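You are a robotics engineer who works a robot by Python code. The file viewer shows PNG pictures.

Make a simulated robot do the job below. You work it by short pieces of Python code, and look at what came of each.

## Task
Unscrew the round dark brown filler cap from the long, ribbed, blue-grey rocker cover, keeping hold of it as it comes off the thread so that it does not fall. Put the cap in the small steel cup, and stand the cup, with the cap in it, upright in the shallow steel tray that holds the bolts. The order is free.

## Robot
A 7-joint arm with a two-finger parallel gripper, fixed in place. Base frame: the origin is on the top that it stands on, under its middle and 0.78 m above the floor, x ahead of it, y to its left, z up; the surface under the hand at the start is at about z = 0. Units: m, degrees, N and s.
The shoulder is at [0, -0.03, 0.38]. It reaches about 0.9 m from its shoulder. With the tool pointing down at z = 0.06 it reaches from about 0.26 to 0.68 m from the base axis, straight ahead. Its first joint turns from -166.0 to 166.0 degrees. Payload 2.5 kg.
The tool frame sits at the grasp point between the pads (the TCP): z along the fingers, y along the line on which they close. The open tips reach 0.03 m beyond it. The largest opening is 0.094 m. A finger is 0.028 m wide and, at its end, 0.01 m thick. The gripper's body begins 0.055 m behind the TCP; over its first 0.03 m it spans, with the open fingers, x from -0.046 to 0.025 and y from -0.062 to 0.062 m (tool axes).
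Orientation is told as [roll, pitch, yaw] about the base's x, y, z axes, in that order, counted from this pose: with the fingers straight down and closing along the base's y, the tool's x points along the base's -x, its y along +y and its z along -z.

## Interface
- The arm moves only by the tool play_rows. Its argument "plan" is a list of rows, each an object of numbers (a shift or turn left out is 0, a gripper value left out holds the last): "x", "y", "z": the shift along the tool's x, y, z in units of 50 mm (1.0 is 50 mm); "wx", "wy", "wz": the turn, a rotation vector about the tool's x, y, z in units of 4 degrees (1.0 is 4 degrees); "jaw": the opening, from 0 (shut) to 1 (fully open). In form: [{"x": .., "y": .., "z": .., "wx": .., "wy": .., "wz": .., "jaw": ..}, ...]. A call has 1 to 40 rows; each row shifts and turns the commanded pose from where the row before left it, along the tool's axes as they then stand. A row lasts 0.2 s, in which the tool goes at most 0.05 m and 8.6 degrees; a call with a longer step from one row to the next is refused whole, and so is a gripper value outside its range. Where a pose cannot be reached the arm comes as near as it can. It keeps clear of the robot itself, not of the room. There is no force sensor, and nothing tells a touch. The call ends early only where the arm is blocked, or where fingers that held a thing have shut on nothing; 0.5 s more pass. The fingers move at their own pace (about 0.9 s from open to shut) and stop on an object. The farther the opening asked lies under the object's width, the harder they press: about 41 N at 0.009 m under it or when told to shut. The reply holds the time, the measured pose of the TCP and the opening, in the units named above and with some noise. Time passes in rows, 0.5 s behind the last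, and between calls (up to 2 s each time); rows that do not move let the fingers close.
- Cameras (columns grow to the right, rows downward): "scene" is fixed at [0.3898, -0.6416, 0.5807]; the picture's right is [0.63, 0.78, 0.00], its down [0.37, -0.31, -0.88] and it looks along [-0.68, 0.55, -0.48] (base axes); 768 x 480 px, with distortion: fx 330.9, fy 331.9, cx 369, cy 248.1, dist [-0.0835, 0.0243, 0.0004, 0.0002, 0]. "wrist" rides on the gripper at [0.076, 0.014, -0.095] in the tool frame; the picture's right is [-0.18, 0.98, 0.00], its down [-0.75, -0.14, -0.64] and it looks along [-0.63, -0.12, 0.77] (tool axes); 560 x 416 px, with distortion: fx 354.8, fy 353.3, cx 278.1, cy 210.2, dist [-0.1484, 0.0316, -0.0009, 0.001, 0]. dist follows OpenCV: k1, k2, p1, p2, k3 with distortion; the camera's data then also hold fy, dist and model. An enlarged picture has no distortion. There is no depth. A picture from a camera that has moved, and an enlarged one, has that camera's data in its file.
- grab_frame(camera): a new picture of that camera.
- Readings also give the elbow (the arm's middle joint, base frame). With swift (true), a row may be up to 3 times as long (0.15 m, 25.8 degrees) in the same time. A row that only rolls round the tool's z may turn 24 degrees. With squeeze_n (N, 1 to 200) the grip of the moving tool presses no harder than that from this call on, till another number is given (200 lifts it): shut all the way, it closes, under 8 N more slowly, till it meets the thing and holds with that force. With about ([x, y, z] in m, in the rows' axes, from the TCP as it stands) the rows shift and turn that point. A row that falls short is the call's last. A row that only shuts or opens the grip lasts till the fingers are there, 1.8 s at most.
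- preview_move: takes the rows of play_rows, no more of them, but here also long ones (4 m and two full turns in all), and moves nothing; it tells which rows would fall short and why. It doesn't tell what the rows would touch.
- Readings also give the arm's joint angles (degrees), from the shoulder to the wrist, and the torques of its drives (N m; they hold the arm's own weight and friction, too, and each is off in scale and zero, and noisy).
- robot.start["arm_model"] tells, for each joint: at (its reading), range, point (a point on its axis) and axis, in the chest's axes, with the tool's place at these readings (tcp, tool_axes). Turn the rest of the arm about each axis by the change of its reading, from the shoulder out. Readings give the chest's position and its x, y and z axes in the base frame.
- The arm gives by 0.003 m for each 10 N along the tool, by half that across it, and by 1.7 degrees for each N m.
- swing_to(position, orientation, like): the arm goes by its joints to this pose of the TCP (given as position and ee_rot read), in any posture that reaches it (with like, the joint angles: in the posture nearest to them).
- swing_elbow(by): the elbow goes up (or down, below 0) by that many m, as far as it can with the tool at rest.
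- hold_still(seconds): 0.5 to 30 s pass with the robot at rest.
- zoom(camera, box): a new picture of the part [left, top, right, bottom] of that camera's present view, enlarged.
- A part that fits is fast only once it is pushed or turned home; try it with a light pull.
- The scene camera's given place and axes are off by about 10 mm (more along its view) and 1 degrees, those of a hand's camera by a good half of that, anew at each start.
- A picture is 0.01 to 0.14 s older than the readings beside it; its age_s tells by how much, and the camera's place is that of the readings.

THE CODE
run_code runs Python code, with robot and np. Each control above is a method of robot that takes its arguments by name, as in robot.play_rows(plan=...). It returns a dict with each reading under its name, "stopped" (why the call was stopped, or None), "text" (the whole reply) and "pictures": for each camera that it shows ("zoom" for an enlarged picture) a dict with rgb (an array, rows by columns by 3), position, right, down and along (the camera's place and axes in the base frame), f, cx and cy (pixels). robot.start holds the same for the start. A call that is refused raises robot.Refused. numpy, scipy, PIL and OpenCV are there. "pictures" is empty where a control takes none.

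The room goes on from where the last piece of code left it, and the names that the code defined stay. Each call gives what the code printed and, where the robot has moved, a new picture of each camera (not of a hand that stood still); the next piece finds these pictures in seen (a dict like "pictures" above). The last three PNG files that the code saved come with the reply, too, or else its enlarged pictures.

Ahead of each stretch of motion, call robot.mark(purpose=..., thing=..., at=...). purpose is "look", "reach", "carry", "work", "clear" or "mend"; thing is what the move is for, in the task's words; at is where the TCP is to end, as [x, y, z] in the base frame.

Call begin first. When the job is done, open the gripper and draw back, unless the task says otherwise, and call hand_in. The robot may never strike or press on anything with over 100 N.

Request:
begin()

```text
The code runs in /workdir/runs/start0.
time: 0.0
position: [0.2689, 0.4009, 0.3875]
ee_rot: [0.1, 0.0, 0.0]
width: 0.094
joint angles: [-58.6, 26.6, -0.6, 87.5, 0.3, 65.9, 57.9]
joint torques: [0.03, -15.51, 0.06, -6.2, 0.08, -0.04, -0.01]
elbow: [0.1013, 0.1375, 0.6897]
chest position: [0.0006, -0.0006, 0.3802]
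chest axes: [[1.0, 0.0002, 0.0], [-0.0002, 1.0, 0.0], [0.0, 0.0, 1.0]]
at 0 s; pictures: scene, wrist
```

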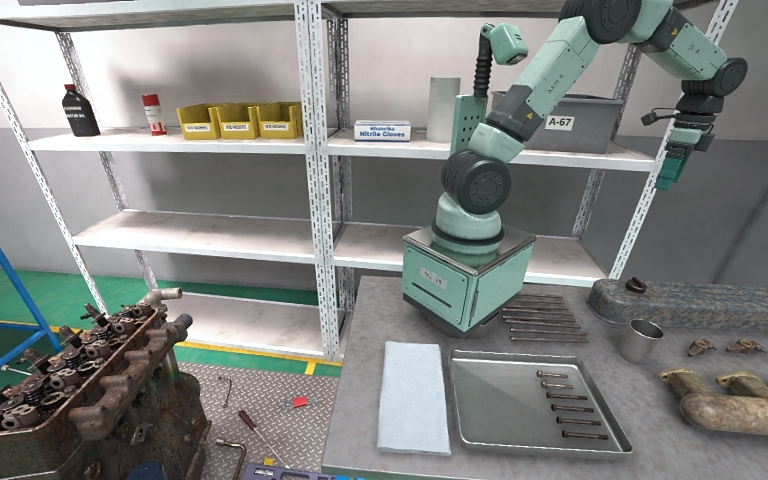

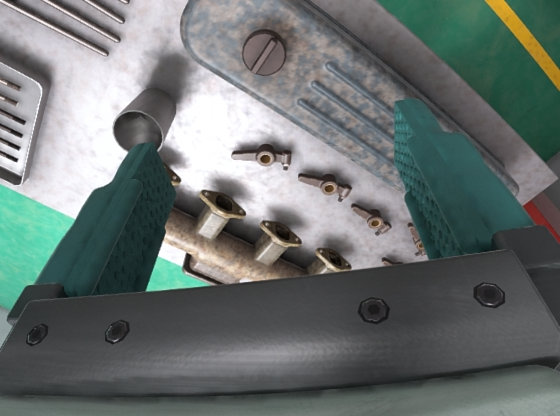

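```python
import json
from PIL import Image
s=robot.start
for k,v in s.items():
    if k!='pictures': print(k, v)
for c,p in s['pictures'].items():
    print(c,{k:v for k,v in p.items() if k!='rgb'})
z1=robot.zoom(camera='scene',box=[580,250,700,370])
z2=robot.zoom(camera='wrist',box=[220,10,310,100])
z3=robot.zoom(camera='scene',box=[420,270,768,480])
for z in (z1,z2,z3):
    p=z['pictures']['zoom'];print(p['rgb'].shape,{k:v for k,v in p.items() if k!='rgb'})
```

```text
stopped None
text time: 0.0
position: [0.2689, 0.4009, 0.3875]
ee_rot: [0.1, 0.0, 0.0]
width: 0.094
joint angles: [-58.6, 26.6, -0.6, 87.5, 0.3, 65.9, 57.9]
joint torques: [0.03, -15.51, 0.06, -6.2, 0.08, -0.04, -0.01]
elbow: [0.1013, 0.1375, 0.6897]
chest position: [0.0006, -0.0006, 0.3802]
chest axes: [[1.0, 0.0002, 0.0], [-0.0002, 1.0, 0.0], [0.0, 0.0, 1.0]]
time 0.0
position [0.2689, 0.4009, 0.3875]
ee_rot [0.1, 0.0, 0.0]
width 0.094
joint angles [-58.6, 26.6, -0.6, 87.5, 0.3, 65.9, 57.9]
joint torques [0.03, -15.51, 0.06, -6.2, 0.08, -0.04, -0.01]
elbow [0.1013, 0.1375, 0.6897]
chest position [0.0006, -0.0006, 0.3802]
chest axes [[1.0, 0.0002, 0.0], [-0.0002, 1.0, 0.0], [0.0, 0.0, 1.0]]
arm_model {'at': [-58.57, 26.56, -0.62, 87.52, 0.3, 65.92, 57.88], 'range': [[-164.0, 164.0], [-84.0, 118.0], [-147.0, 147.0], [2.0, 147.0], [-164.0, 164.0], [-115.0, 115.0], [-172.0, 172.0]], 'point': [[0.0, -0.03, -0.11], [0.0, -0.03, 0.0], [0.0256, 0.0119, 0.0981], [0.103, 0.1378, 0.3105], [0.1613, 0.231, 0.3021], [0.2683, 0.4016, 0.2122], [0.2683, 0.4016, 0.1422]], 'axis': [[0.0, 0.0, -1.0], [-0.8533, 0.5214, 0.0], [0.2332, 0.3816, 0.8944], [-0.8482, 0.5296, -0.0049], [0.4852, 0.7733, -0.408], [-0.8471, 0.5315, 0.0], [0.0, 0.0, -1.0]], 'slides': [False, False, False, False, False, False, False], 'tcp': [0.2683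, 0.4016, 0.0072], 'tool_axes': [[-1.0, -0.0002, 0.0], [-0.0002, 1.0, 0.0], [0.0, 0.0, -1.0]]}
scene {'position': array([ 0.3898, -0.6416,  0.5807]), 'right': array([0.6317, 0.7752, 0.    ]), 'down': array([ 0.3745, -0.3052, -0.8756]), 'along': array([-0.6787,  0.5531, -0.4831]), 'f': 330.9, 'cx': 369.0, 'cy': 248.1, 'fy': 331.9, 'dist': array([-0.0835,  0.0243,  0.0004,  0.0002,  0.    ]), 'model': 'radial', 'age_s': 0.023}
wrist {'position': array([0.1922, 0.4148, 0.4811]), 'right': array([0.1854, 0.9827, 0.001 ]), 'down': array([ 0.753 , -0.1427,  0.6422]), 'along': array([ 0.6313, -0.1184, -0.7665]), 'f': 354.8, 'cx': 278.1, 'cy': 210.2, 'fy': 353.3, 'dist': array([-0.1484,  0.0316, -0.0009,  0.001 ,  0.    ]), 'model': 'radial', 'age_s': 0.025}
(480, 768, 3) {'position': array([ 0.3898, -0.6416,  0.5807]), 'right': array([0.6317, 0.7752, 0.    ]), 'down': array([ 0.3745, -0.3052, -0.8756]), 'along': array([-0.6787,  0.5531, -0.4831]), 'f': 1239.7, 'cx': -688.3, 'cy': -7.2, 'age_s': 0.023}
(414, 560, 3) {'position': array([0.1922, 0.4148, 0.4811]), 'right': array([0.1854, 0.9827, 0.001 ]), 'down': array([ 0.753 , -0.1427,  0.6422]), 'along': array([ 0.6313, -0.1184, -0.7665]), 'f': 1471.4, 'cx': 338.0, 'cy': 878.8, 'age_s': 0.025}
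(480, 768, 3) {'position': array([ 0.3898, -0.6416,  0.5807]), 'right': array([0.6317, 0.7752, 0.    ]), 'down': array([ 0.3745, -0.3052, -0.8756]), 'along': array([-0.6787,  0.5531, -0.4831]), 'f': 671.8, 'cx': -103.9, 'cy': -32.8, 'age_s': 0.023}
at 0 s; pictures: 002_zoom.png, 003_zoom.png, 004_zoom.png
```

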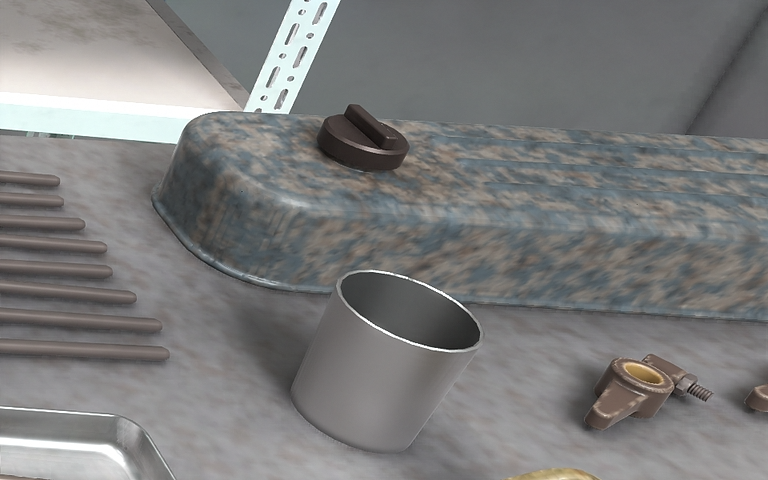

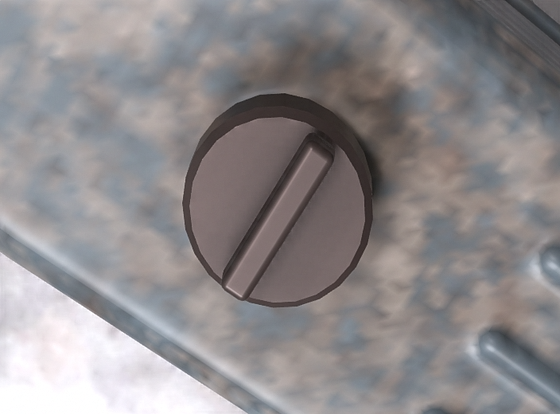

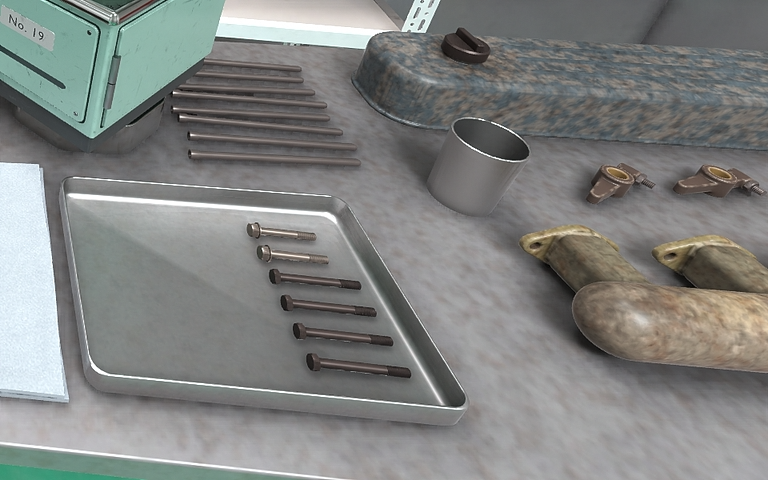

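```python
import cv2
from scipy.spatial.transform import Rotation as Rot
def ray(p,u,v):
    if 'dist' in p and p['dist'] is not None:
        K=np.array([[p['f'],0,p['cx']],[0,p.get('fy',p['f']),p['cy']],[0,0,1]])
        x,y=cv2.undistortPointsIter(np.array([[[u,v]]],float),K,np.array(p['dist']),None,None,(3,100,1e-9))[0,0]
    else:
        x=(u-p['cx'])/p['f'];y=(v-p['cy'])/p['f']
    d=x*np.array(p['right'])+y*np.array(p['down'])+np.array(p['along'])
    return np.array(p['position']),d/np.linalg.norm(d)
def onz(p,u,v,z):
    o,d=ray(p,u,v);return o+d*(z-o[2])/d[2]
def proj(p,P):
    P=np.atleast_2d(P)-np.array(p['position'])
    C=np.stack([P@p['right'],P@p['down'],P@p['along']],1)
    K=np.array([[p['f'],0,p['cx']],[0,p.get('fy',p['f']),p['cy']],[0,0,1]])
    return cv2.projectPoints(C,np.zeros(3),np.zeros(3),K,np.array(p['dist']) if 'dist' in p else np.zeros(5))[0][:,0]
def tri(rs):
    A=np.zeros((3,3));b=np.zeros(3)
    for o,d in rs:
        M=np.eye(3)-np.outer(d,d);A+=M;b+=M@o
    P=np.linalg.solve(A,b)
    return P,[float(np.linalg.norm(np.cross(P-o,d))) for o,d in rs]
Z1=z1['pictures']['zoom'];Z2=z2['pictures']['zoom'];Z3=z3['pictures']['zoom']
S0=s['pictures']['scene'];W0=s['pictures']['wrist']
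print('bar end far', tri([ray(Z1,353,106),ray(Z2,320,147)]))
print('bar end near', tri([ray(Z1,390,133),ray(Z2,234,292)]))
Z4=robot.zoom(camera='wrist',box=[100,80,190,165])['pictures']['zoom']
Z5=robot.zoom(camera='scene',box=[606,265,666,305])['pictures']['zoom']
Z6=robot.zoom(camera='wrist',box=[0,0,200,200])['pictures']['zoom']
```

```text
bar end far (array([0.2873948 , 0.39350159, 0.08457609]), [0.0022366599144491637, 0.002236659914449109])
bar end near (array([0.31531141, 0.36481176, 0.08911465]), [0.001232547809232926, 0.001232547809233025])
at 0 s; pictures: 005_zoom.png, 006_zoom.png, 007_zoom.png
```

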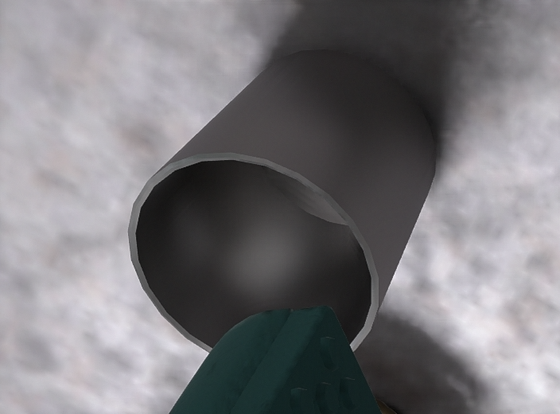

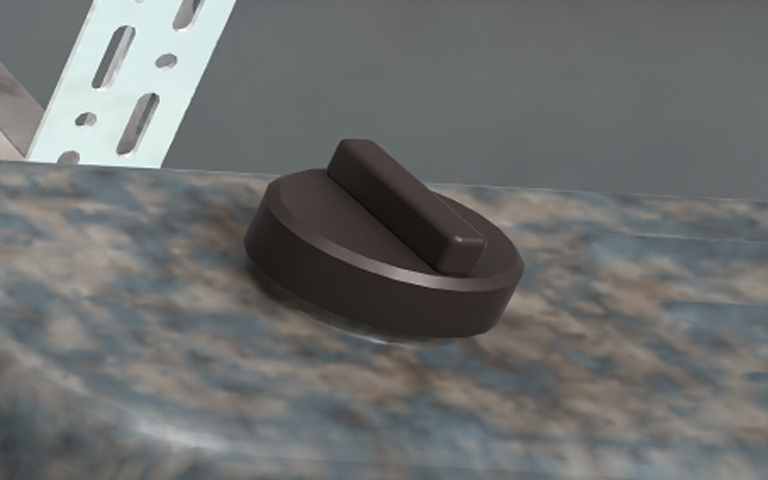

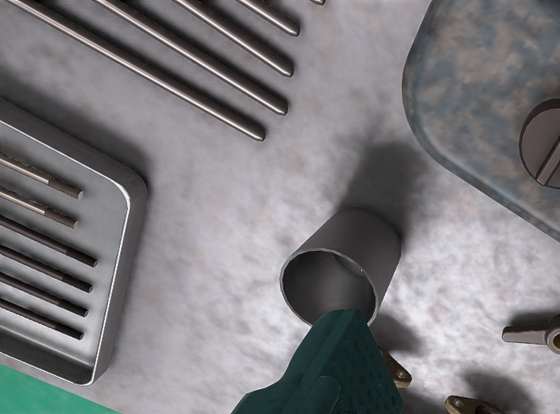

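```python
pairs=[((360,162),(264,137)),((357,146),(286,110)),((342,131),(293,72)),((330,117),(299,31)),
((315,237),(83,194)),((328,260),(78,224)),((360,285),(96,262)),((376,312),(92,288)),((393,341),(87,313)),((410,373),(83,335))]
for a,b in pairs:
    P,e=tri([ray(Z3,*a),ray(Z6,*b)]);print(P.round(4),np.round(e,4))
from scipy.optimize import least_squares
def fitcirc(obs,x0,fixz=None):
    def res(x):
        z=x[2] if fixz is None else fixz
        r=[]
        for p,pts in obs:
            for u,v in pts:
                Q=onz(p,u,v,z);r.append(np.hypot(Q[0]-x[0],Q[1]-x[1])-x[3])
        return r
    o=least_squares(res,x0);return o.x.round(4),np.std(o.fun).round(5)
rimS=[(336,285),(345,274),(368,270),(400,276),(440,292),(470,314),(482,337),(472,349),(450,352),(415,345),(380,328),(350,306)]
rimW=[(129,232),(136,198),(160,169),(195,154),(235,153),(280,164),(322,189),(355,224),(375,265),(379,303),(368,335),(150,298),(180,330)]
print(fitcirc([(Z1,rimS),(Z4,rimW)],[.35,.2,.07,.035]))
for z in (.06,.065,.07,.075):
    print(z,fitcirc([(Z1,rimS)],[.35,.2,.07,.035],z),fitcirc([(Z4,rimW)],[.35,.2,.07,.035],z))
botS=[(291,392),(296,410),(318,430),(350,446),(385,453),(408,447)]
botW=[(280,58),(315,49),(355,56),(392,76),(420,106),(436,145)]
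for z in (-.005,0,.005):
    print(z,fitcirc([(Z1,botS)],[.35,.2,.07,.035],z),fitcirc([(Z4,botW)],[.35,.2,.07,.035],z))
capW=[(191,205),(199,166),(215,141),(240,124),(272,117),(305,123),(345,155),(361,182),(365,215),(357,251),(337,280),(310,297),(277,302),(214,272),(197,243)]
capS=[(280,190),(290,176),(320,169),(450,201),(490,229),(515,256),(508,272),(480,279),(430,277),(380,263),(330,240),(295,214)]
print(fitcirc([(Z5,capS),(Z2,capW)],[.3,.38,.08,.02]))
for z in (.07,.075,.08):
    print(z,fitcirc([(Z5,capS)],[.3,.38,.07,.035],z),fitcirc([(Z2,capW)],[.3,.38,.07,.035],z))
for uv in [(62,180),(340,196),(468,408),(92,372)]:
    print(onz(Z3,*uv,.02))
```

```text
[ 0.2789  0.1599 -0.0108] [0.0036 0.0036]
[ 0.2656  0.1852 -0.01  ] [0.0042 0.0042]
[ 0.2437  0.2012 -0.0109] [0.0034 0.0034]
[ 0.2226  0.217  -0.0105] [0.004 0.004]
[ 0.291   0.0025 -0.0084] [0.0041 0.0041]
[ 0.3113 -0.0175 -0.0079] [0.0042 0.0042]
[ 0.3427 -0.0246 -0.0071] [0.0044 0.0044]
[ 0.3632 -0.0442 -0.0071] [0.0045 0.0045]
[ 0.3836 -0.0644 -0.0064] [0.0045 0.0045]
[ 0.4032 -0.0844 -0.0075] [0.0046 0.0046]
(array([0.3698, 0.1952, 0.0711, 0.0343]), np.float64(0.00199))
0.06 (array([0.3719, 0.2141, 0.0668, 0.0339]), np.float64(0.00068)) (array([0.3721, 0.1889, 0.0732, 0.0354]), np.float64(0.0003))
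0.065 (array([0.3721, 0.2058, 0.076 , 0.0336]), np.float64(0.00067)) (array([ 0.3699,  0.1916, -0.3401,  0.035 ]), np.float64(0.00029))
0.07 (array([0.3723, 0.1976, 0.0684, 0.0333]), np.float64(0.00067)) (array([ 0.3678,  0.1943, -0.3401,  0.0346]), np.float64(0.00029))
0.075 (array([0.3724, 0.1894, 0.0699, 0.033 ]), np.float64(0.00066)) (array([0.3657, 0.1969, 0.07  , 0.0342]), np.float64(0.00029))
-0.005 (array([0.3727, 0.1818, 0.0753, 0.0293]), np.float64(0.0004)) (array([0.3643, 0.2002, 0.0652, 0.0305]), np.float64(6e-05))
0 (array([0.3728, 0.1747, 0.0573, 0.029 ]), np.float64(0.00039)) (array([ 0.3625,  0.2024, -0.3404,  0.0302]), np.float64(6e-05))
0.005 (array([0.373 , 0.1677, 0.0668, 0.0288]), np.float64(0.00039)) (array([0.3607, 0.2046, 0.07  , 0.0299]), np.float64(6e-05))
(array([0.3021, 0.379 , 0.0769, 0.0224]), np.float64(0.00151))
0.07 (array([0.3029, 0.3932, 0.07  , 0.022 ]), np.float64(0.00058)) (array([0.3023, 0.3782, 0.0846, 0.0231]), np.float64(0.00018))
0.075 (array([0.3038, 0.383 , 0.07  , 0.0218]), np.float64(0.00058)) (array([0.3009, 0.3786, 0.0695, 0.0229]), np.float64(0.00017))
0.08 (array([0.3046, 0.3729, 0.0831, 0.0215]), np.float64(0.00057)) (array([0.2996, 0.3791, 0.07  , 0.0226]), np.float64(0.00017))
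[ 0.09186658 -0.16392     0.02      ]
[0.2938153 0.0483248 0.02     ]
[ 0.44535474 -0.10468007  0.02      ]
[ 0.24066054 -0.31137701  0.02      ]
at 0 s; pictures: none, as the robot has not moved
```

```python
Z7=robot.zoom(camera='scene',box=[630,100,730,200])['pictures']['zoom']
Z8=robot.zoom(camera='wrist',box=[340,80,560,280])['pictures']['zoom']
Z9=robot.zoom(camera='wrist',box=[0,120,220,320])['pictures']['zoom']
T=np.array(s['position'])
for sy in (-1,1):
    pts=[T+[dx,sy*y,-.03] for dx in (-.014,.014) for y in (.047,.057)]
    print(sy,proj(Z7,pts).round(0).tolist(),proj(Z8 if sy>0 else Z9,pts).round(0).tolist())
```

```text
-1 [[259.0, 393.0], [254.0, 397.0], [329.0, 406.0], [324.0, 410.0]] [[387.0, 77.0], [344.0, 85.0], [433.0, 175.0], [395.0, 181.0]]
1 [[305.0, 361.0], [310.0, 358.0], [372.0, 372.0], [376.0, 369.0]] [[169.0, 85.0], [221.0, 76.0], [166.0, 200.0], [211.0, 193.0]]
at 0 s; pictures: 008_zoom.png, 009_zoom.png, 010_zoom.png
```

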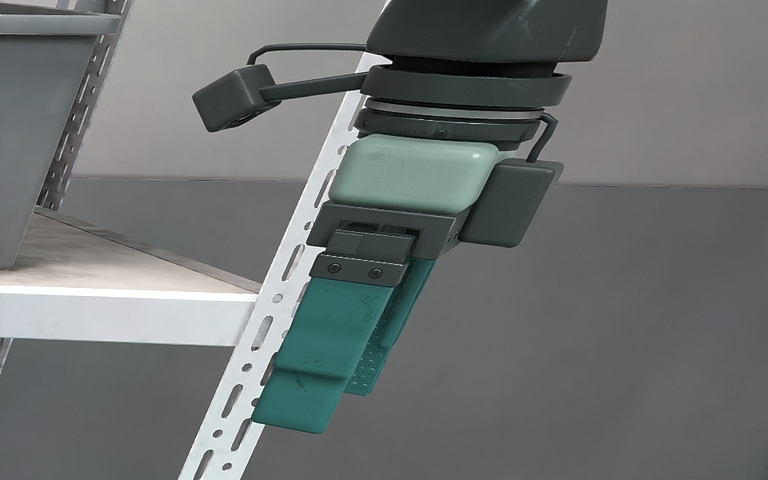

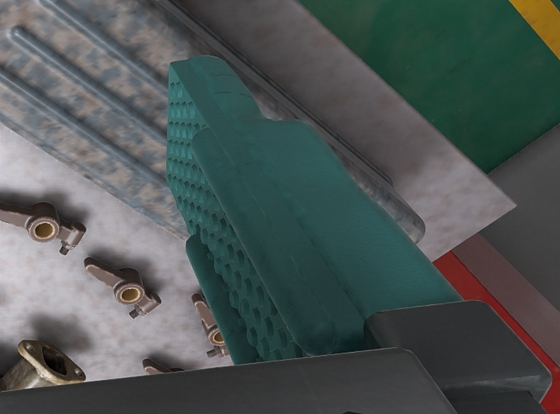

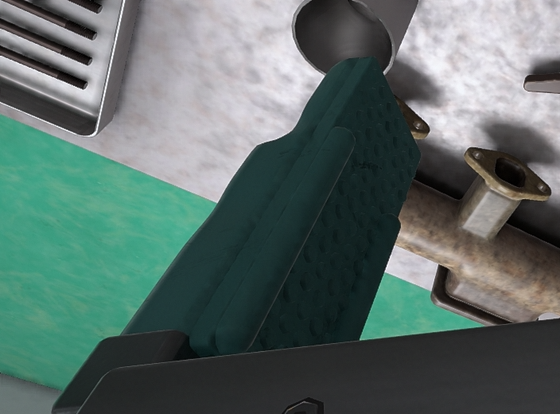

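```python
R0=np.diag([-1.,1,-1])
def Rof(e): return Rot.from_euler('xyz',e,degrees=True).as_matrix()@R0
def onplane(p,u,v,P0,n):
    o,d=ray(p,u,v);return o+d*((P0-o)@n)/(d@n)
Rs=Rof(s['ee_rot'])
for p,pts in ((Z8,[(170,62),(190,58),(218,56),(250,95),(265,118),(305,122),(350,180),(400,235),(460,300),(370,315),(485,302),(555,372)]),(Z9,[(373,57),(350,58),(335,66),(305,110),(292,135),(256,146),(215,210),(125,335),(105,338),(185,332)])):
    for uv in pts:
        print(uv,(Rs.T@(onplane(p,*uv,T+Rs@[.014,0,0],Rs[:,0])-T)).round(4))
for z in (.085,):
    q=[onz(Z2,*uv,z) for uv in [(311,142),(331,156),(224,284),(244,297)]]
    print(np.round(q,4)); d=(q[2]+q[3]-q[0]-q[1])/2; print(np.degrees(np.arctan2(d[1],d[0])),np.mean(q,0))
```

```text
(170, 62) [0.014  0.0497 0.0405]
(190, 58) [0.014  0.0539 0.0408]
(218, 56) [0.014  0.0592 0.0394]
(250, 95) [0.014  0.0593 0.0207]
(265, 118) [0.014  0.0588 0.0117]
(305, 122) [0.014  0.0641 0.0083]
(350, 180) [ 0.014   0.0633 -0.01  ]
(400, 235) [ 0.014   0.0635 -0.0237]
(460, 300) [ 0.014   0.0638 -0.0366]
(370, 315) [ 0.014   0.0535 -0.0372]
(485, 302) [ 0.014   0.0661 -0.0374]
(555, 372) [ 0.014   0.0665 -0.0482]
(373, 57) [ 0.014  -0.0537  0.041 ]
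(350, 58) [ 0.014  -0.0599  0.0426]
(335, 66) [ 0.014  -0.0627  0.0398]
(305, 110) [ 0.014  -0.0631  0.0215]
(292, 135) [ 0.014  -0.0623  0.0123]
(256, 146) [ 0.014  -0.0693  0.0104]
(215, 210) [ 0.014  -0.0685 -0.0087]
(125, 335) [ 0.014  -0.0691 -0.0354]
(105, 338) [ 0.014  -0.0723 -0.0355]
(185, 332) [ 0.014  -0.059  -0.0363]
[[0.2835 0.3911 0.085 ]
 [0.2876 0.3954 0.085 ]
 [0.3128 0.362  0.085 ]
 [0.3171 0.3664 0.085 ]]
-44.693064703227066 [0.30024922 0.37872644 0.085     ]
at 0 s; pictures: none, as the robot has not moved
```

```python
cmdP=np.array(s['position'],float); cmdR=R0.copy(); cmdJ=1.0
def Ryaw(y): return Rof([0,0,y])
def rows_from(poses,P=None,R=None):
    P=cmdP.copy() if P is None else P; R=cmdR.copy() if R is None else R; rows=[]
    for Pn,Rn,j in poses:
        d=R.T@(np.array(Pn)-P)/.05; w=Rot.from_matrix(R.T@Rn).as_rotvec(degrees=True)/4
        r=dict(x=d[0],y=d[1],z=d[2],wx=w[0],wy=w[1],wz=w[2])
        if j is not None: r['jaw']=j
        rows.append({k:float(v) for k,v in r.items()}); P=np.array(Pn,float);R=Rn
    return rows
def ease(t): return t*t*(3-2*t)
def line(P1,R1,n,j1=None,P0=None,Rz=None,j0=None):
    P0=cmdP if P0 is None else np.array(P0); Rz=cmdR if Rz is None else Rz; j0=cmdJ if j0 is None else j0
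    w=Rot.from_matrix(Rz.T@R1).as_rotvec(); out=[]
    for i in range(1,n+1):
        a=ease(i/n)
        out.append((P0+(np.array(P1)-P0)*a,Rz@Rot.from_rotvec(w*a).as_matrix(),None if j1 is None else j0+(j1-j0)*i/n))
    return out
log=[]
def play(poses,**kw):
    global cmdP,cmdR,cmdJ
    r=robot.play_rows(plan=rows_from(poses),**kw)
    cmdP=np.array(poses[-1][0],float);cmdR=poses[-1][1]
    for p in poses:
        if p[2] is not None: cmdJ=p[2]
    print(r['text']);print('stopped',r['stopped'],'cmd',cmdP.round(4),'err',(np.array(r['position'])-cmdP).round(4))
    log.append(r);return r
ps=line([.301,.379,.165],Ryaw(-44.7),12,.045/.094)
print(robot.preview_move(plan=rows_from(ps))['text'])
robot.mark(purpose='reach',thing='filler cap',at=[.301,.379,.108])
r1=play(ps)
A1=robot.zoom(camera='wrist',box=[180,30,380,190])['pictures']['zoom']
B1=robot.zoom(camera='scene',box=[600,220,690,305])['pictures']['zoom']
```

```text
every row is in reach
time: 2.9
position: [0.3016, 0.3797, 0.1657]
ee_rot: [-0.2, 0.1, -44.7]
width: 0.0449
joint angles: [-60.1, 45.9, -9.0, 98.1, 11.0, 37.1, 89.7]
joint torques: [-0.17, -18.27, -1.13, -4.65, 0.14, 0.06, 0.02]
elbow: [0.1492, 0.2197, 0.6095]
joints allow a turn about the tool's z of: [120.0, -320.0]
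chest position: [0.0006, -0.0006, 0.3802]
chest axes: [[1.0, 0.0, 0.0], [0.0, 1.0, 0.0], [0.0, 0.0, 1.0]]
stopped None cmd [0.301 0.379 0.165] err [0.0006 0.0007 0.0007]
at 3 s; pictures: scene, wrist, 013_zoom.png, 014_zoom.png
```

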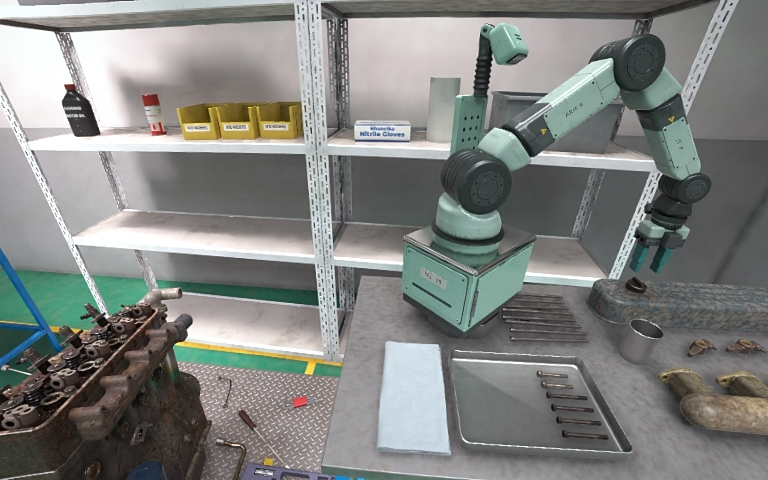

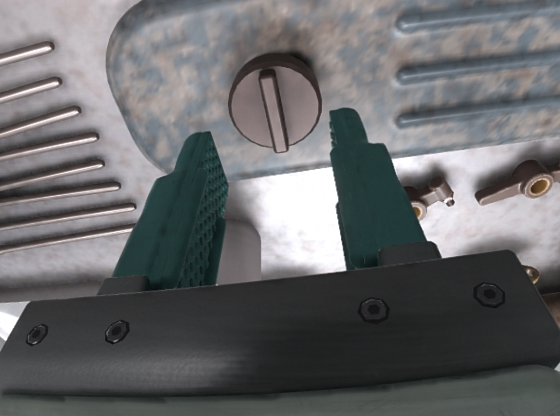

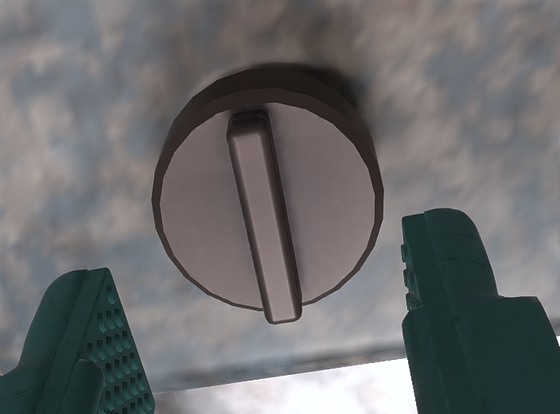

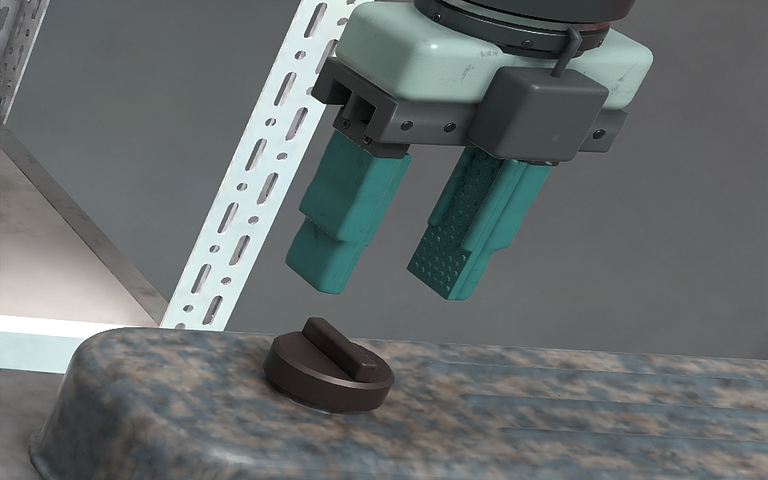

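```python
W1=seen['wrist']
A2=robot.zoom(camera='wrist',box=[0,30,200,230])['pictures']['zoom']
A3=robot.zoom(camera='wrist',box=[220,45,335,160])['pictures']['zoom']
B2=robot.zoom(camera='scene',box=[520,285,610,350])['pictures']['zoom']
for p in (W1,A1,A2,A3): print({k:v for k,v in p.items() if k!='rgb'})
for i in range(4):
    g=robot.grab_frame(camera='wrist'); print(g['text'], g['pictures']['wrist']['position'])
```

```text
{'position': array([0.2575, 0.4428, 0.2595]), 'right': array([ 0.8216,  0.5701, -0.0039]), 'down': array([ 0.4389, -0.6283,  0.6423]), 'along': array([ 0.3638, -0.5293, -0.7665]), 'f': 354.8, 'cx': 278.1, 'cy': 210.2, 'fy': 353.3, 'dist': array([-0.1484,  0.0316, -0.0009,  0.001 ,  0.    ]), 'model': 'radial', 'age_s': 0.031}
{'position': array([0.2575, 0.4428, 0.2595]), 'right': array([ 0.8216,  0.5701, -0.0039]), 'down': array([ 0.4389, -0.6283,  0.6423]), 'along': array([ 0.3638, -0.5293, -0.7665]), 'f': 862.1, 'cx': 275.5, 'cy': 462.9, 'age_s': 0.031}
{'position': array([0.2575, 0.4428, 0.2595]), 'right': array([ 0.8216,  0.5701, -0.0039]), 'down': array([ 0.4389, -0.6283,  0.6423]), 'along': array([ 0.3638, -0.5293, -0.7665]), 'f': 638.4, 'cx': 597.6, 'cy': 373.4, 'age_s': 0.031}
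{'position': array([0.2575, 0.4428, 0.2595]), 'right': array([ 0.8216,  0.5701, -0.0039]), 'down': array([ 0.4389, -0.6283,  0.6423]), 'along': array([ 0.3638, -0.5293, -0.7665]), 'f': 1207.5, 'cx': 282.4, 'cy': 585.7, 'age_s': 0.031}
taken [0.2575 0.4428 0.2595]
taken [0.2575 0.4428 0.2595]
taken [0.2575 0.4428 0.2595]
taken [0.2575 0.4428 0.2595]
at 3 s; pictures: 016_zoom.png, 017_zoom.png, 018_zoom.png
```

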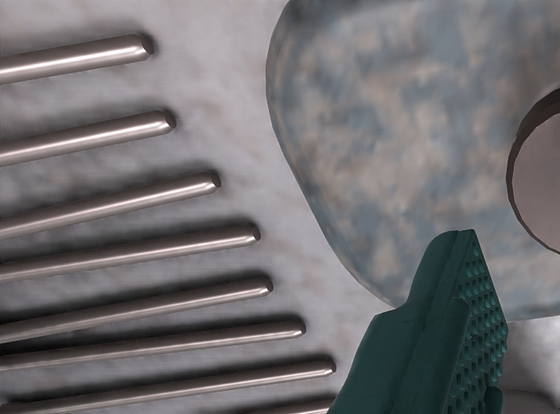

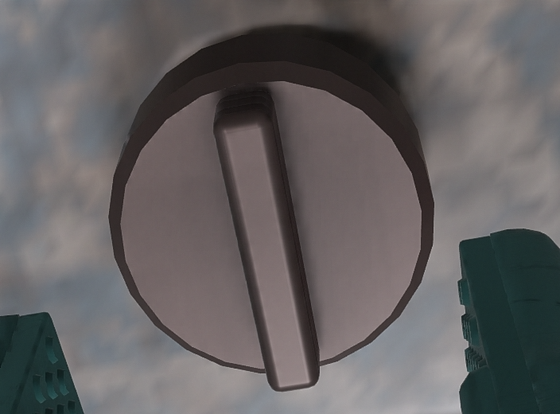

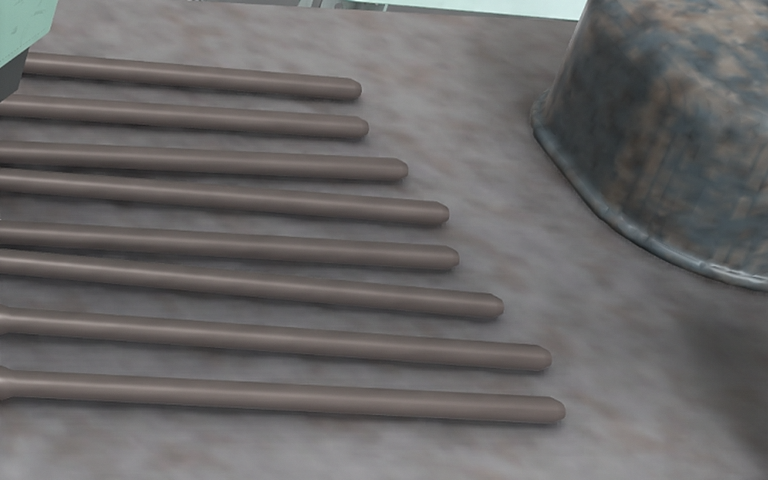

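```python
def corr(p,c):
    M=np.stack([p['right'],p['down'],p['along']],1)
    U,_,V=np.linalg.svd(M);M=U@V
    M2=M@Rot.from_rotvec(c[3:6]).as_matrix()
    q={k:v for k,v in p.items()};q['position']=np.array(p['position'])+M@c[:3]
    q['right'],q['down'],q['along']=M2[:,0],M2[:,1],M2[:,2];return q
def isS(p): return p['position'][1]<-.6
def pose(r): return np.array(r['position']),Rof(r['ee_rot']),r['width']
ties=[[(B2,565,410),(Z6,264,137)],[(B2,551,358),(Z6,287,110),(A2,335,366)],[(B2,503,307),(Z6,293,72),(A2,305,326)],[(B2,459,258),(Z6,299,31),(A2,272,285)],
[(B2,449,213),(A2,259,233)],[(B2,408,170),(A2,220,181)],[(B2,368,127),(A2,174,120)],[(B2,361,88),(A2,153,45)]]
ties+=[[(Z3,*a),(Z6,*b)] for a,b in pairs[4:]]
ties+=[[(Z5,352,140),(Z2,322,146),(A3,241,119)],[(Z5,467,241),(Z2,233,292),(A3,293,388)]]
fing=[(Z8,s,1,1,170,62),(Z9,s,1,-1,373,57),(Z9,s,-1,-1,420,152),(A3,r1,1,1,460,241),(A3,r1,1,-1,48,312),(A2,r1,-1,-1,508,327),(B1,r1,1,1,407,268),(B1,r1,-1,1,447,299),(B1,r1,-1,-1,340,293),(Z7,s,-1,1,367,395)]
capW1=[(121,220),(126,181),(143,144),(170,113),(204,93),(283,81),(323,90),(360,109),(391,138),(411,173),(421,213),(419,253),(406,290),(383,323),(352,348),(226,361),(190,346),(160,323),(137,293),(124,257)]
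circs=[[(Z5,capS),(Z2,capW),(A3,capW1)],[(Z1,rimS),(Z4,rimW)]]
def bundle():
    nt=len(ties)
    x0=np.concatenate([np.zeros(12),[.014,.03],[.302,.379,.077,.0224],[.37,.195,.07,.034],[0,.03]]+[tri([ray(*o) for o in t])[0] for t in ties])
    def res(x):
        cs,cw=x[:6],x[6:12];cache={}
        def C(p):
            if id(p) not in cache: cache[id(p)]=corr(p,cs if isS(p) else cw)
            return cache[id(p)]
        r=list(cs[:3]/.01)+list(cs[3:]/.015)+list(cw[:3]/.005)+list(cw[3:]/.008)+[(x[12]-.014)/.001,(x[13]-.03)/.0007]
        def e(p,P,u,v,sg):
            q=C(p);dist=np.linalg.norm(P-q['position']);sig=np.hypot(1.5,sg*p['f']/dist)
            return list((proj(q,P)[0]-[u,v])/sig)
        for i,t in enumerate(ties):
            P=x[24+3*i:27+3*i]
            for p,u,v in t: r+=e(p,P,u,v,.0005)
        for p,rr,sx,sy,u,v in fing:
            T_,R_,w=pose(rr);r+=e(p,T_+R_@[sx*x[12],sy*w/2,x[13]],u,v,.0005 if isS(p) else .0002)
        for k,cc in enumerate(circs):
            c=x[14+4*k:18+4*k]
            for p,pts in cc:
                for u,v in pts:
                    Q=onz(C(p),u,v,c[2]);r.append((np.hypot(*(Q[:2]-c[:2]))-c[3])/(.002 if isS(p) else .001))
        for p,pts in ((Z1,botS),(Z4,botW)):
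            for u,v in pts:
                Q=onz(C(p),u,v,x[22]);r.append((np.hypot(*(Q[:2]-x[18:20]))-x[23])/(.002 if isS(p) else .001))
        return np.array(r)
    o=least_squares(res,x0,x_scale=.001,loss='soft_l1',f_scale=2)
    sd=np.sqrt(np.diag(np.linalg.inv(o.jac.T@o.jac)))
    x=o.x;np.set_printoptions(suppress=True,precision=4,linewidth=160)
    print('scene',x[:6],'wrist',x[6:12],'fing',x[12:14]);print('cap',x[14:18],sd[14:18]);print('cup',x[18:24],sd[18:24]);print(x[24:].reshape(-1,3));print('rms',np.sqrt(np.mean(o.fun**2)),np.abs(o.fun).max())
    return x,o
X,o=bundle()
print(o.fun[:120].round(1))
```

```text
scene [-0.0048 -0.0046  0.0077  0.0019  0.0093 -0.0086] wrist [ 0.0034  0.0029  0.005  -0.0033 -0.0098 -0.0122] fing [0.0131 0.03  ]
cap [0.3019 0.377  0.0921 0.0218] [0.0003 0.0004 0.0009 0.0002]
cup [ 0.3694  0.1974  0.0836  0.0336 -0.0015  0.0294] [0.0009 0.0008 0.0012 0.0003 0.0018 0.0008]
[[ 0.2811  0.1609  0.0034]
 [ 0.2682  0.1854  0.003 ]
 [ 0.2469  0.201   0.0025]
 [ 0.226   0.2161  0.003 ]
 [ 0.2134  0.2403  0.0032]
 [ 0.1927  0.2552  0.0031]
 [ 0.1712  0.2708  0.0032]
 [ 0.1586  0.2951  0.0032]
 [ 0.2925  0.0045  0.0048]
 [ 0.3125 -0.0152  0.0053]
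 [ 0.3434 -0.0222  0.0062]
 [ 0.3636 -0.0415  0.0061]
 [ 0.3837 -0.0615  0.0068]
 [ 0.4031 -0.0814  0.0058]
 [ 0.287   0.3913  0.1013]
 [ 0.3157  0.3628  0.1012]]
rms 0.5616296947637436 2.8383460153163202
[-0.5 -0.5  0.8  0.1  0.6 -0.6  0.7  0.6  1.  -0.4 -1.2 -1.5 -0.9 -0.  -0.4 -0.1  0.4  0.8 -0.5 -0.2  0.3  1.3 -0.2 -0.2 -0.5 -0.1  0.5  0.9 -0.2  0.  -0.4
 -0.1  0.4  1.4 -0.5 -0.2  0.1  0.1 -0.1 -0.   0.3  0.2 -0.3 -0.1  0.3  0.4 -0.4 -0.1  0.7  0.9 -0.9 -0.2  0.3  0.1 -0.1 -0.2  0.2  0.1 -0.1 -0.2 -0.1 -0.
  0.   0.1 -0.1 -0.   0.1  0.1 -0.1 -0.   0.   0.1 -0.1 -0.   0.   0.1  0.5  0.2 -0.   0.2 -0.8 -0.5  0.5  0.1 -0.2 -0.8 -0.1  0.1  0.2  2.8  0.3  0.6 -0.5
  1.8 -1.1 -0.4  1.4 -2.3  0.5 -0.7 -1.6 -0.1 -2.6 -0.8  0.8 -0.8  0.6  0.1 -0.1 -0.   0.2  0.1 -0.6  0.1  0.1 -0.   0.3  0.  -0.3 -0.4]
at 3 s; pictures: none, as the robot has not moved
```

```python
cs,cw=X[:6],X[6:12]
robot.mark(purpose='reach',thing='filler cap',at=[.3017,.377,.124])
r2=play(line([.3013,.3767,.1238],Ryaw(-44.8),6,.022/.094))
A4=robot.zoom(camera='wrist',box=[195,60,365,220])['pictures']['zoom']
B4=robot.zoom(camera='scene',box=[606,260,670,302])['pictures']['zoom']
```

```text
time: 4.5
position: [0.301, 0.3791, 0.1239]
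ee_rot: [0.0, 0.0, -44.8]
width: 0.0214
joint angles: [-59.4, 50.7, -8.1, 98.0, 11.9, 32.1, 88.9]
joint torques: [-0.07, -18.58, -0.84, -4.12, 0.11, -0.14, 0.0]
elbow: [0.163, 0.2312, 0.5832]
joints allow a turn about the tool's z of: [120.0, -320.0]
chest position: [0.0006, -0.0006, 0.3802]
chest axes: [[1.0, 0.0, 0.0], [0.0, 1.0, 0.0], [0.0, 0.0, 1.0]]
stopped None cmd [0.3013 0.3767 0.1238] err [-0.0003  0.0024  0.0001]
at 4 s; pictures: scene, wrist, 024_zoom.png, 025_zoom.png
```

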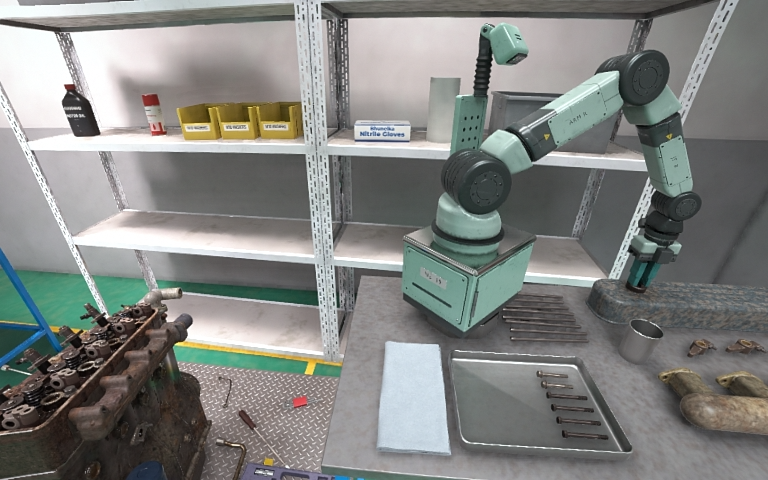

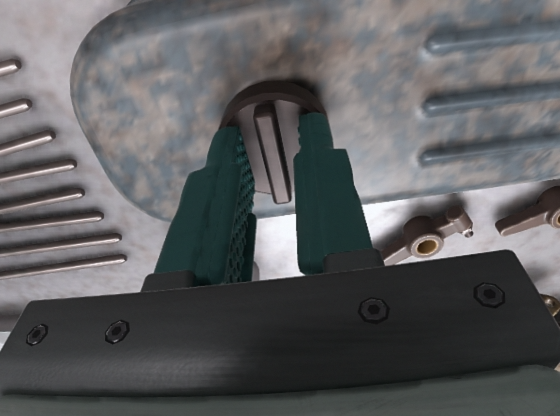

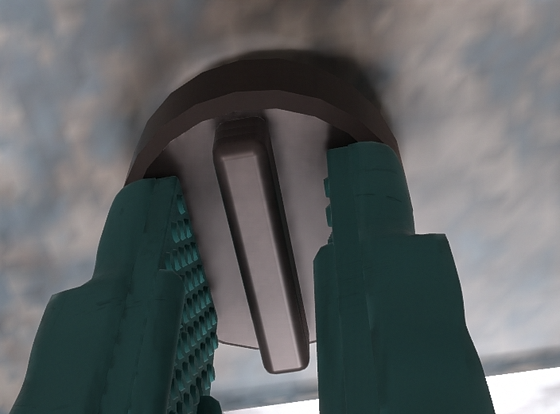

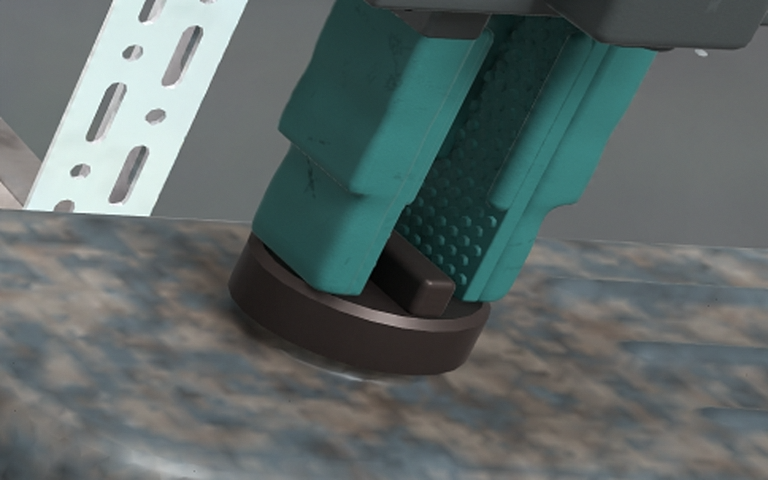

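```python
ties[-2].append((A4,238,148));ties[-1].append((A4,288,370))
fing+= [(A4,r2,1,1,328,150),(A4,r2,1,-1,178,176),(B4,r2,-1,1,463,301),(B4,r2,-1,-1,360,294)]
T2,R2,_=pose(r2)
A4c=corr(A4,cw)
for z in (.1013,):
    q=np.array([onz(A4c,238,148,z),onz(A4c,288,370,z)]);print(q,q.mean(0),(q-T2)@R2,(q.mean(0)-T2)@R2)
B4c=corr(B4,cs)
for sx,sy in ((-1,1),(-1,-1)): print(proj(B4c,T2+R2@[sx*X[12],sy*.0107,.03]))
am=s['arm_model']
def fk(q):
    P=np.array(am['tcp']);R=np.array(am['tool_axes']).T
    for i in range(6,-1,-1):
        M=Rot.from_rotvec(np.array(am['axis'][i])*np.radians(q[i]-am['at'][i])).as_matrix();p=np.array(am['point'][i])
        P=p+M@(P-p);R=M@R
    return P+np.array(s['chest position']),Rot.from_matrix(R@R0.T).as_euler('xyz',degrees=True)
for r in (s,r1,r2): print(fk(r['joint angles']),r['position'])
X,o=bundle()
```

```text
[[0.2866 0.3904 0.1013]
 [0.315  0.3622 0.1013]] [0.3008 0.3763 0.1013] [[ 0.0181 -0.0022  0.0226]
 [-0.0218 -0.0021  0.0226]] [-0.0018 -0.0021  0.0226]
[[453.2942 290.9537]]
[[359.6958 285.238 ]]
(array([0.2686, 0.4014, 0.3872]), array([0.0044, 0.0073, 0.0394])) [0.2689, 0.4009, 0.3875]
(array([0.3013, 0.3796, 0.1657]), array([ -0.2548,   0.1229, -44.732 ])) [0.3016, 0.3797, 0.1657]
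(array([0.3016, 0.3779, 0.1231]), array([  0.0342,   0.0371, -44.7707])) [0.301, 0.3791, 0.1239]
scene [-0.0007 -0.0003  0.0124  0.0064  0.0092 -0.0103] wrist [ 0.0037  0.0025  0.0044 -0.0046 -0.0103 -0.011 ] fing [0.0132 0.03  ]
cap [0.3016 0.3776 0.093  0.0217] [0.0003 0.0004 0.0009 0.0002]
cup [0.3687 0.198  0.0845 0.0335 0.     0.0294] [0.0009 0.0008 0.0011 0.0003 0.0017 0.0008]
[[ 0.2807  0.1619  0.0048]
 [ 0.2678  0.1865  0.0043]
 [ 0.2466  0.2022  0.0038]
 [ 0.2258  0.2173  0.0043]
 [ 0.2133  0.2416  0.0045]
 [ 0.1927  0.2565  0.0044]
 [ 0.1713  0.2721  0.0046]
 [ 0.1588  0.2963  0.0046]
 [ 0.2919  0.0059  0.0062]
 [ 0.3118 -0.0139  0.0067]
 [ 0.3426 -0.0209  0.0076]
 [ 0.3627 -0.0402  0.0076]
 [ 0.3827 -0.0601  0.0083]
 [ 0.402  -0.0799  0.0073]
 [ 0.2866  0.3917  0.1023]
 [ 0.3151  0.3633  0.102 ]]
rms 0.8827696945108721 5.95987318002591
at 4 s; pictures: none, as the robot has not moved
```

```python
cs,cw=X[:6],X[6:12]
A4c=corr(A4,cw)
def tl(p,u,v,zt,T_,R_): return (onplane(p,u,v,T_+R_@[0,0,zt],R_[:,2])-T_)@R_
print(tl(A4c,328,150,.03,T2,R2),tl(A4c,178,176,.03,T2,R2))
for zt in (.021,.022,.023):
    a,b=tl(A4c,238,148,zt,T2,R2),tl(A4c,288,370,zt,T2,R2);print(a,b,(a+b)/2,R2@((a+b)/2))
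for r,p in ((s,W0),(r1,W1),(r2,A4)):
    T_,R_,_=pose(r);print((p['position']-T_)@R_,p['along']@R_,p['right']@R_)
```

```text
[0.0126 0.0101 0.03  ] [ 0.0124 -0.0127  0.03  ]
[ 0.0192 -0.0016  0.021 ] [-0.0203 -0.0016  0.021 ] [-0.0005 -0.0016  0.021 ] [-0.0007 -0.0015 -0.021 ]
[ 0.0188 -0.0017  0.022 ] [-0.0211 -0.0017  0.022 ] [-0.0012 -0.0017  0.022 ] [-0.0004 -0.002  -0.022 ]
[ 0.0183 -0.0019  0.023 ] [-0.0219 -0.0019  0.023 ] [-0.0018 -0.0019  0.023 ] [-0.0001 -0.0026 -0.023 ]
[ 0.0767  0.0141 -0.0936] [-0.6313 -0.1197  0.7663] [-0.1854  0.9827  0.0007]
[ 0.0759  0.0135 -0.0937] [-0.6322 -0.1177  0.7658] [-0.183   0.9831  0.0001]
[ 0.0751  0.0118 -0.094 ] [-0.6308 -0.1175  0.7671] [-0.1837  0.983  -0.0005]
at 4 s; pictures: none, as the robot has not moved
```

```python
robot.mark(purpose='work',thing='filler cap',at=[.3013,.377,.124])
yaw=-44.8
def turn(deg,n,dz):
    global yaw
    out=[(cmdP+[0,0,dz*ease(i/n)],Ryaw(yaw+deg*ease(i/n)),None) for i in range(1,n+1)]
    yaw+=deg;return out
MOUNT=np.array([.0762,.0138,-.094])
def camT(p,r): return np.array(p['position'])-Rof(r['ee_rot'])@MOUNT
r3=play([(cmdP.copy(),cmdR,0.0),(cmdP.copy(),cmdR,0.0)]+turn(20,4,.0001))
A5=robot.zoom(camera='wrist',box=[195,60,365,220])['pictures']['zoom']
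B5=robot.zoom(camera='scene',box=[606,260,670,302])['pictures']['zoom']
print(camT(A4,r2),camT(A5,r3))
```

```text
time: 6.2
position: [0.3012, 0.3775, 0.1251]
ee_rot: [0.0, 0.0, -25.0]
width: 0.0067
joint angles: [-56.1, 50.3, -3.5, 98.0, 5.4, 31.9, 74.2]
joint torques: [0.32, -17.77, -0.41, -4.13, -0.25, -0.23, -0.17]
elbow: [0.1736, 0.2214, 0.5834]
joints allow a turn about the tool's z of: [140.0, -300.0]
chest position: [0.0006, -0.0006, 0.3802]
chest axes: [[1.0, 0.0, 0.0], [0.0, 1.0, 0.0], [0.0, 0.0, 1.0]]
stopped None cmd [0.3013 0.3767 0.1239] err [-0.0001  0.0008  0.0012]
[0.3003 0.3769 0.1239] [0.3013 0.3769 0.1261]
at 6 s; pictures: scene, wrist, 028_zoom.png, 029_zoom.png
```

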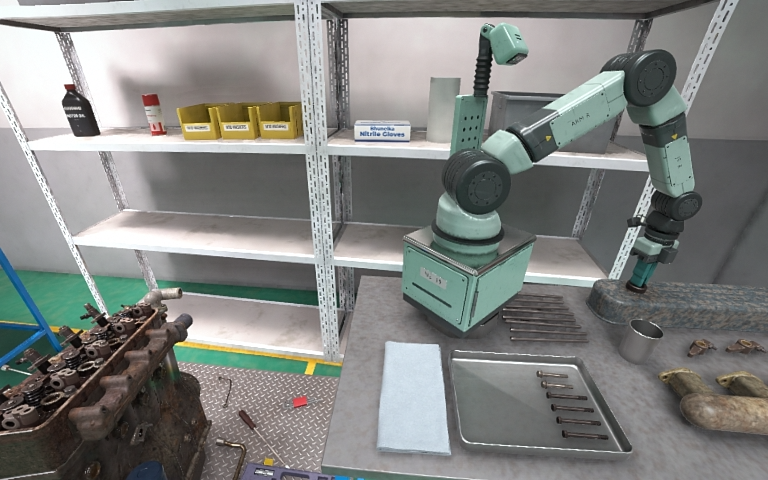

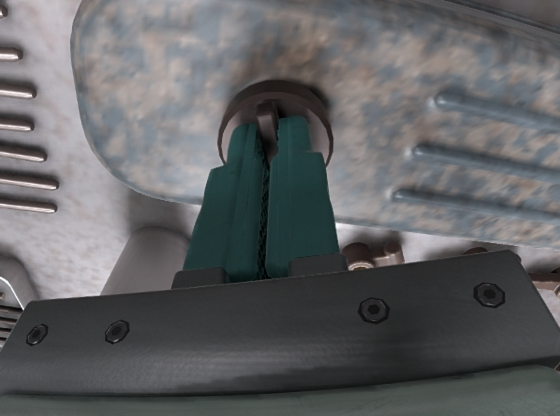

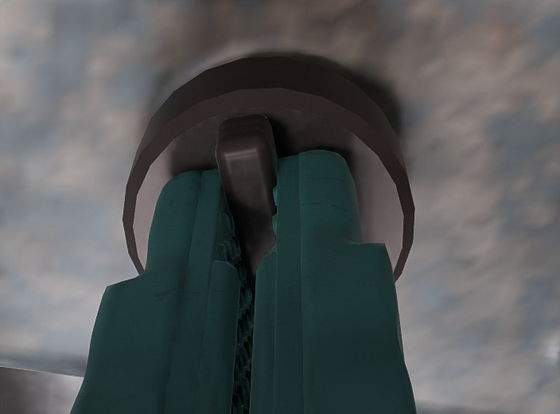

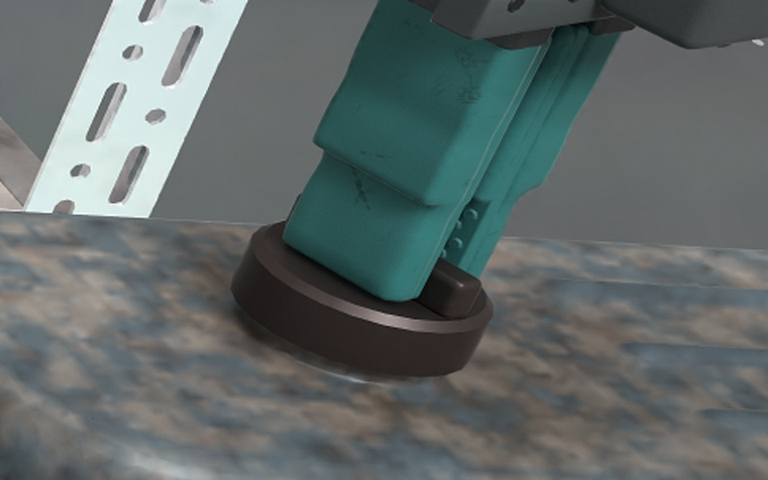

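```python
def trap(n,k=3):
    v=np.minimum(1,np.minimum(np.arange(1,n+1),np.arange(n,0,-1))/k);return np.cumsum(v)/v.sum()
def turn2(deg,n,dz,k=3):
    return [(cmdP+[0,0,dz*a],Ryaw(yaw+deg*a),None) for a in trap(n,k)]
ps=turn2(285,18,.003)
print(robot.preview_move(plan=rows_from(ps))['text'])
robot.mark(purpose='work',thing='filler cap',at=[.3013,.377,.127])
try:
    r4=play(ps);yaw+=285
    A6=robot.zoom(camera='wrist',box=[195,60,365,220])['pictures']['zoom']
    B6=robot.zoom(camera='scene',box=[606,260,670,302])['pictures']['zoom']
    print(camT(A6,r4),fk(r4['joint angles']),fk(r3['joint angles']))
except robot.Refused as e: print('refused',e)
```

```text
every row is in reach
time: 10.3
position: [0.3002, 0.3783, 0.1262]
ee_rot: [0.0, 0.2, -99.8]
width: 0.0067
joint angles: [-18.1, 65.6, 53.9, 98.5, -66.0, 53.6, -159.7]
joint torques: [0.23, -17.39, 7.62, -2.57, -0.04, 0.01, -0.1]
elbow: [0.316, 0.1078, 0.5096]
joints allow a turn about the tool's z of: [360.0, -10.0]
chest position: [0.0006, -0.0006, 0.3802]
chest axes: [[1.0, 0.0, 0.0], [0.0, 1.0, 0.0], [0.0, 0.0, 1.0]]
stopped None cmd [0.3013 0.3767 0.1269] err [-0.0011  0.0016 -0.0007]
[0.3013 0.3769 0.127 ] (array([0.3006, 0.3769, 0.1266]), array([  0.0314,   0.139 , -99.7093])) (array([0.3012, 0.378 , 0.1243]), array([ -0.0014,   0.1623, -24.9303]))
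at 10 s; pictures: scene, wrist, 033_zoom.png, 034_zoom.png
```

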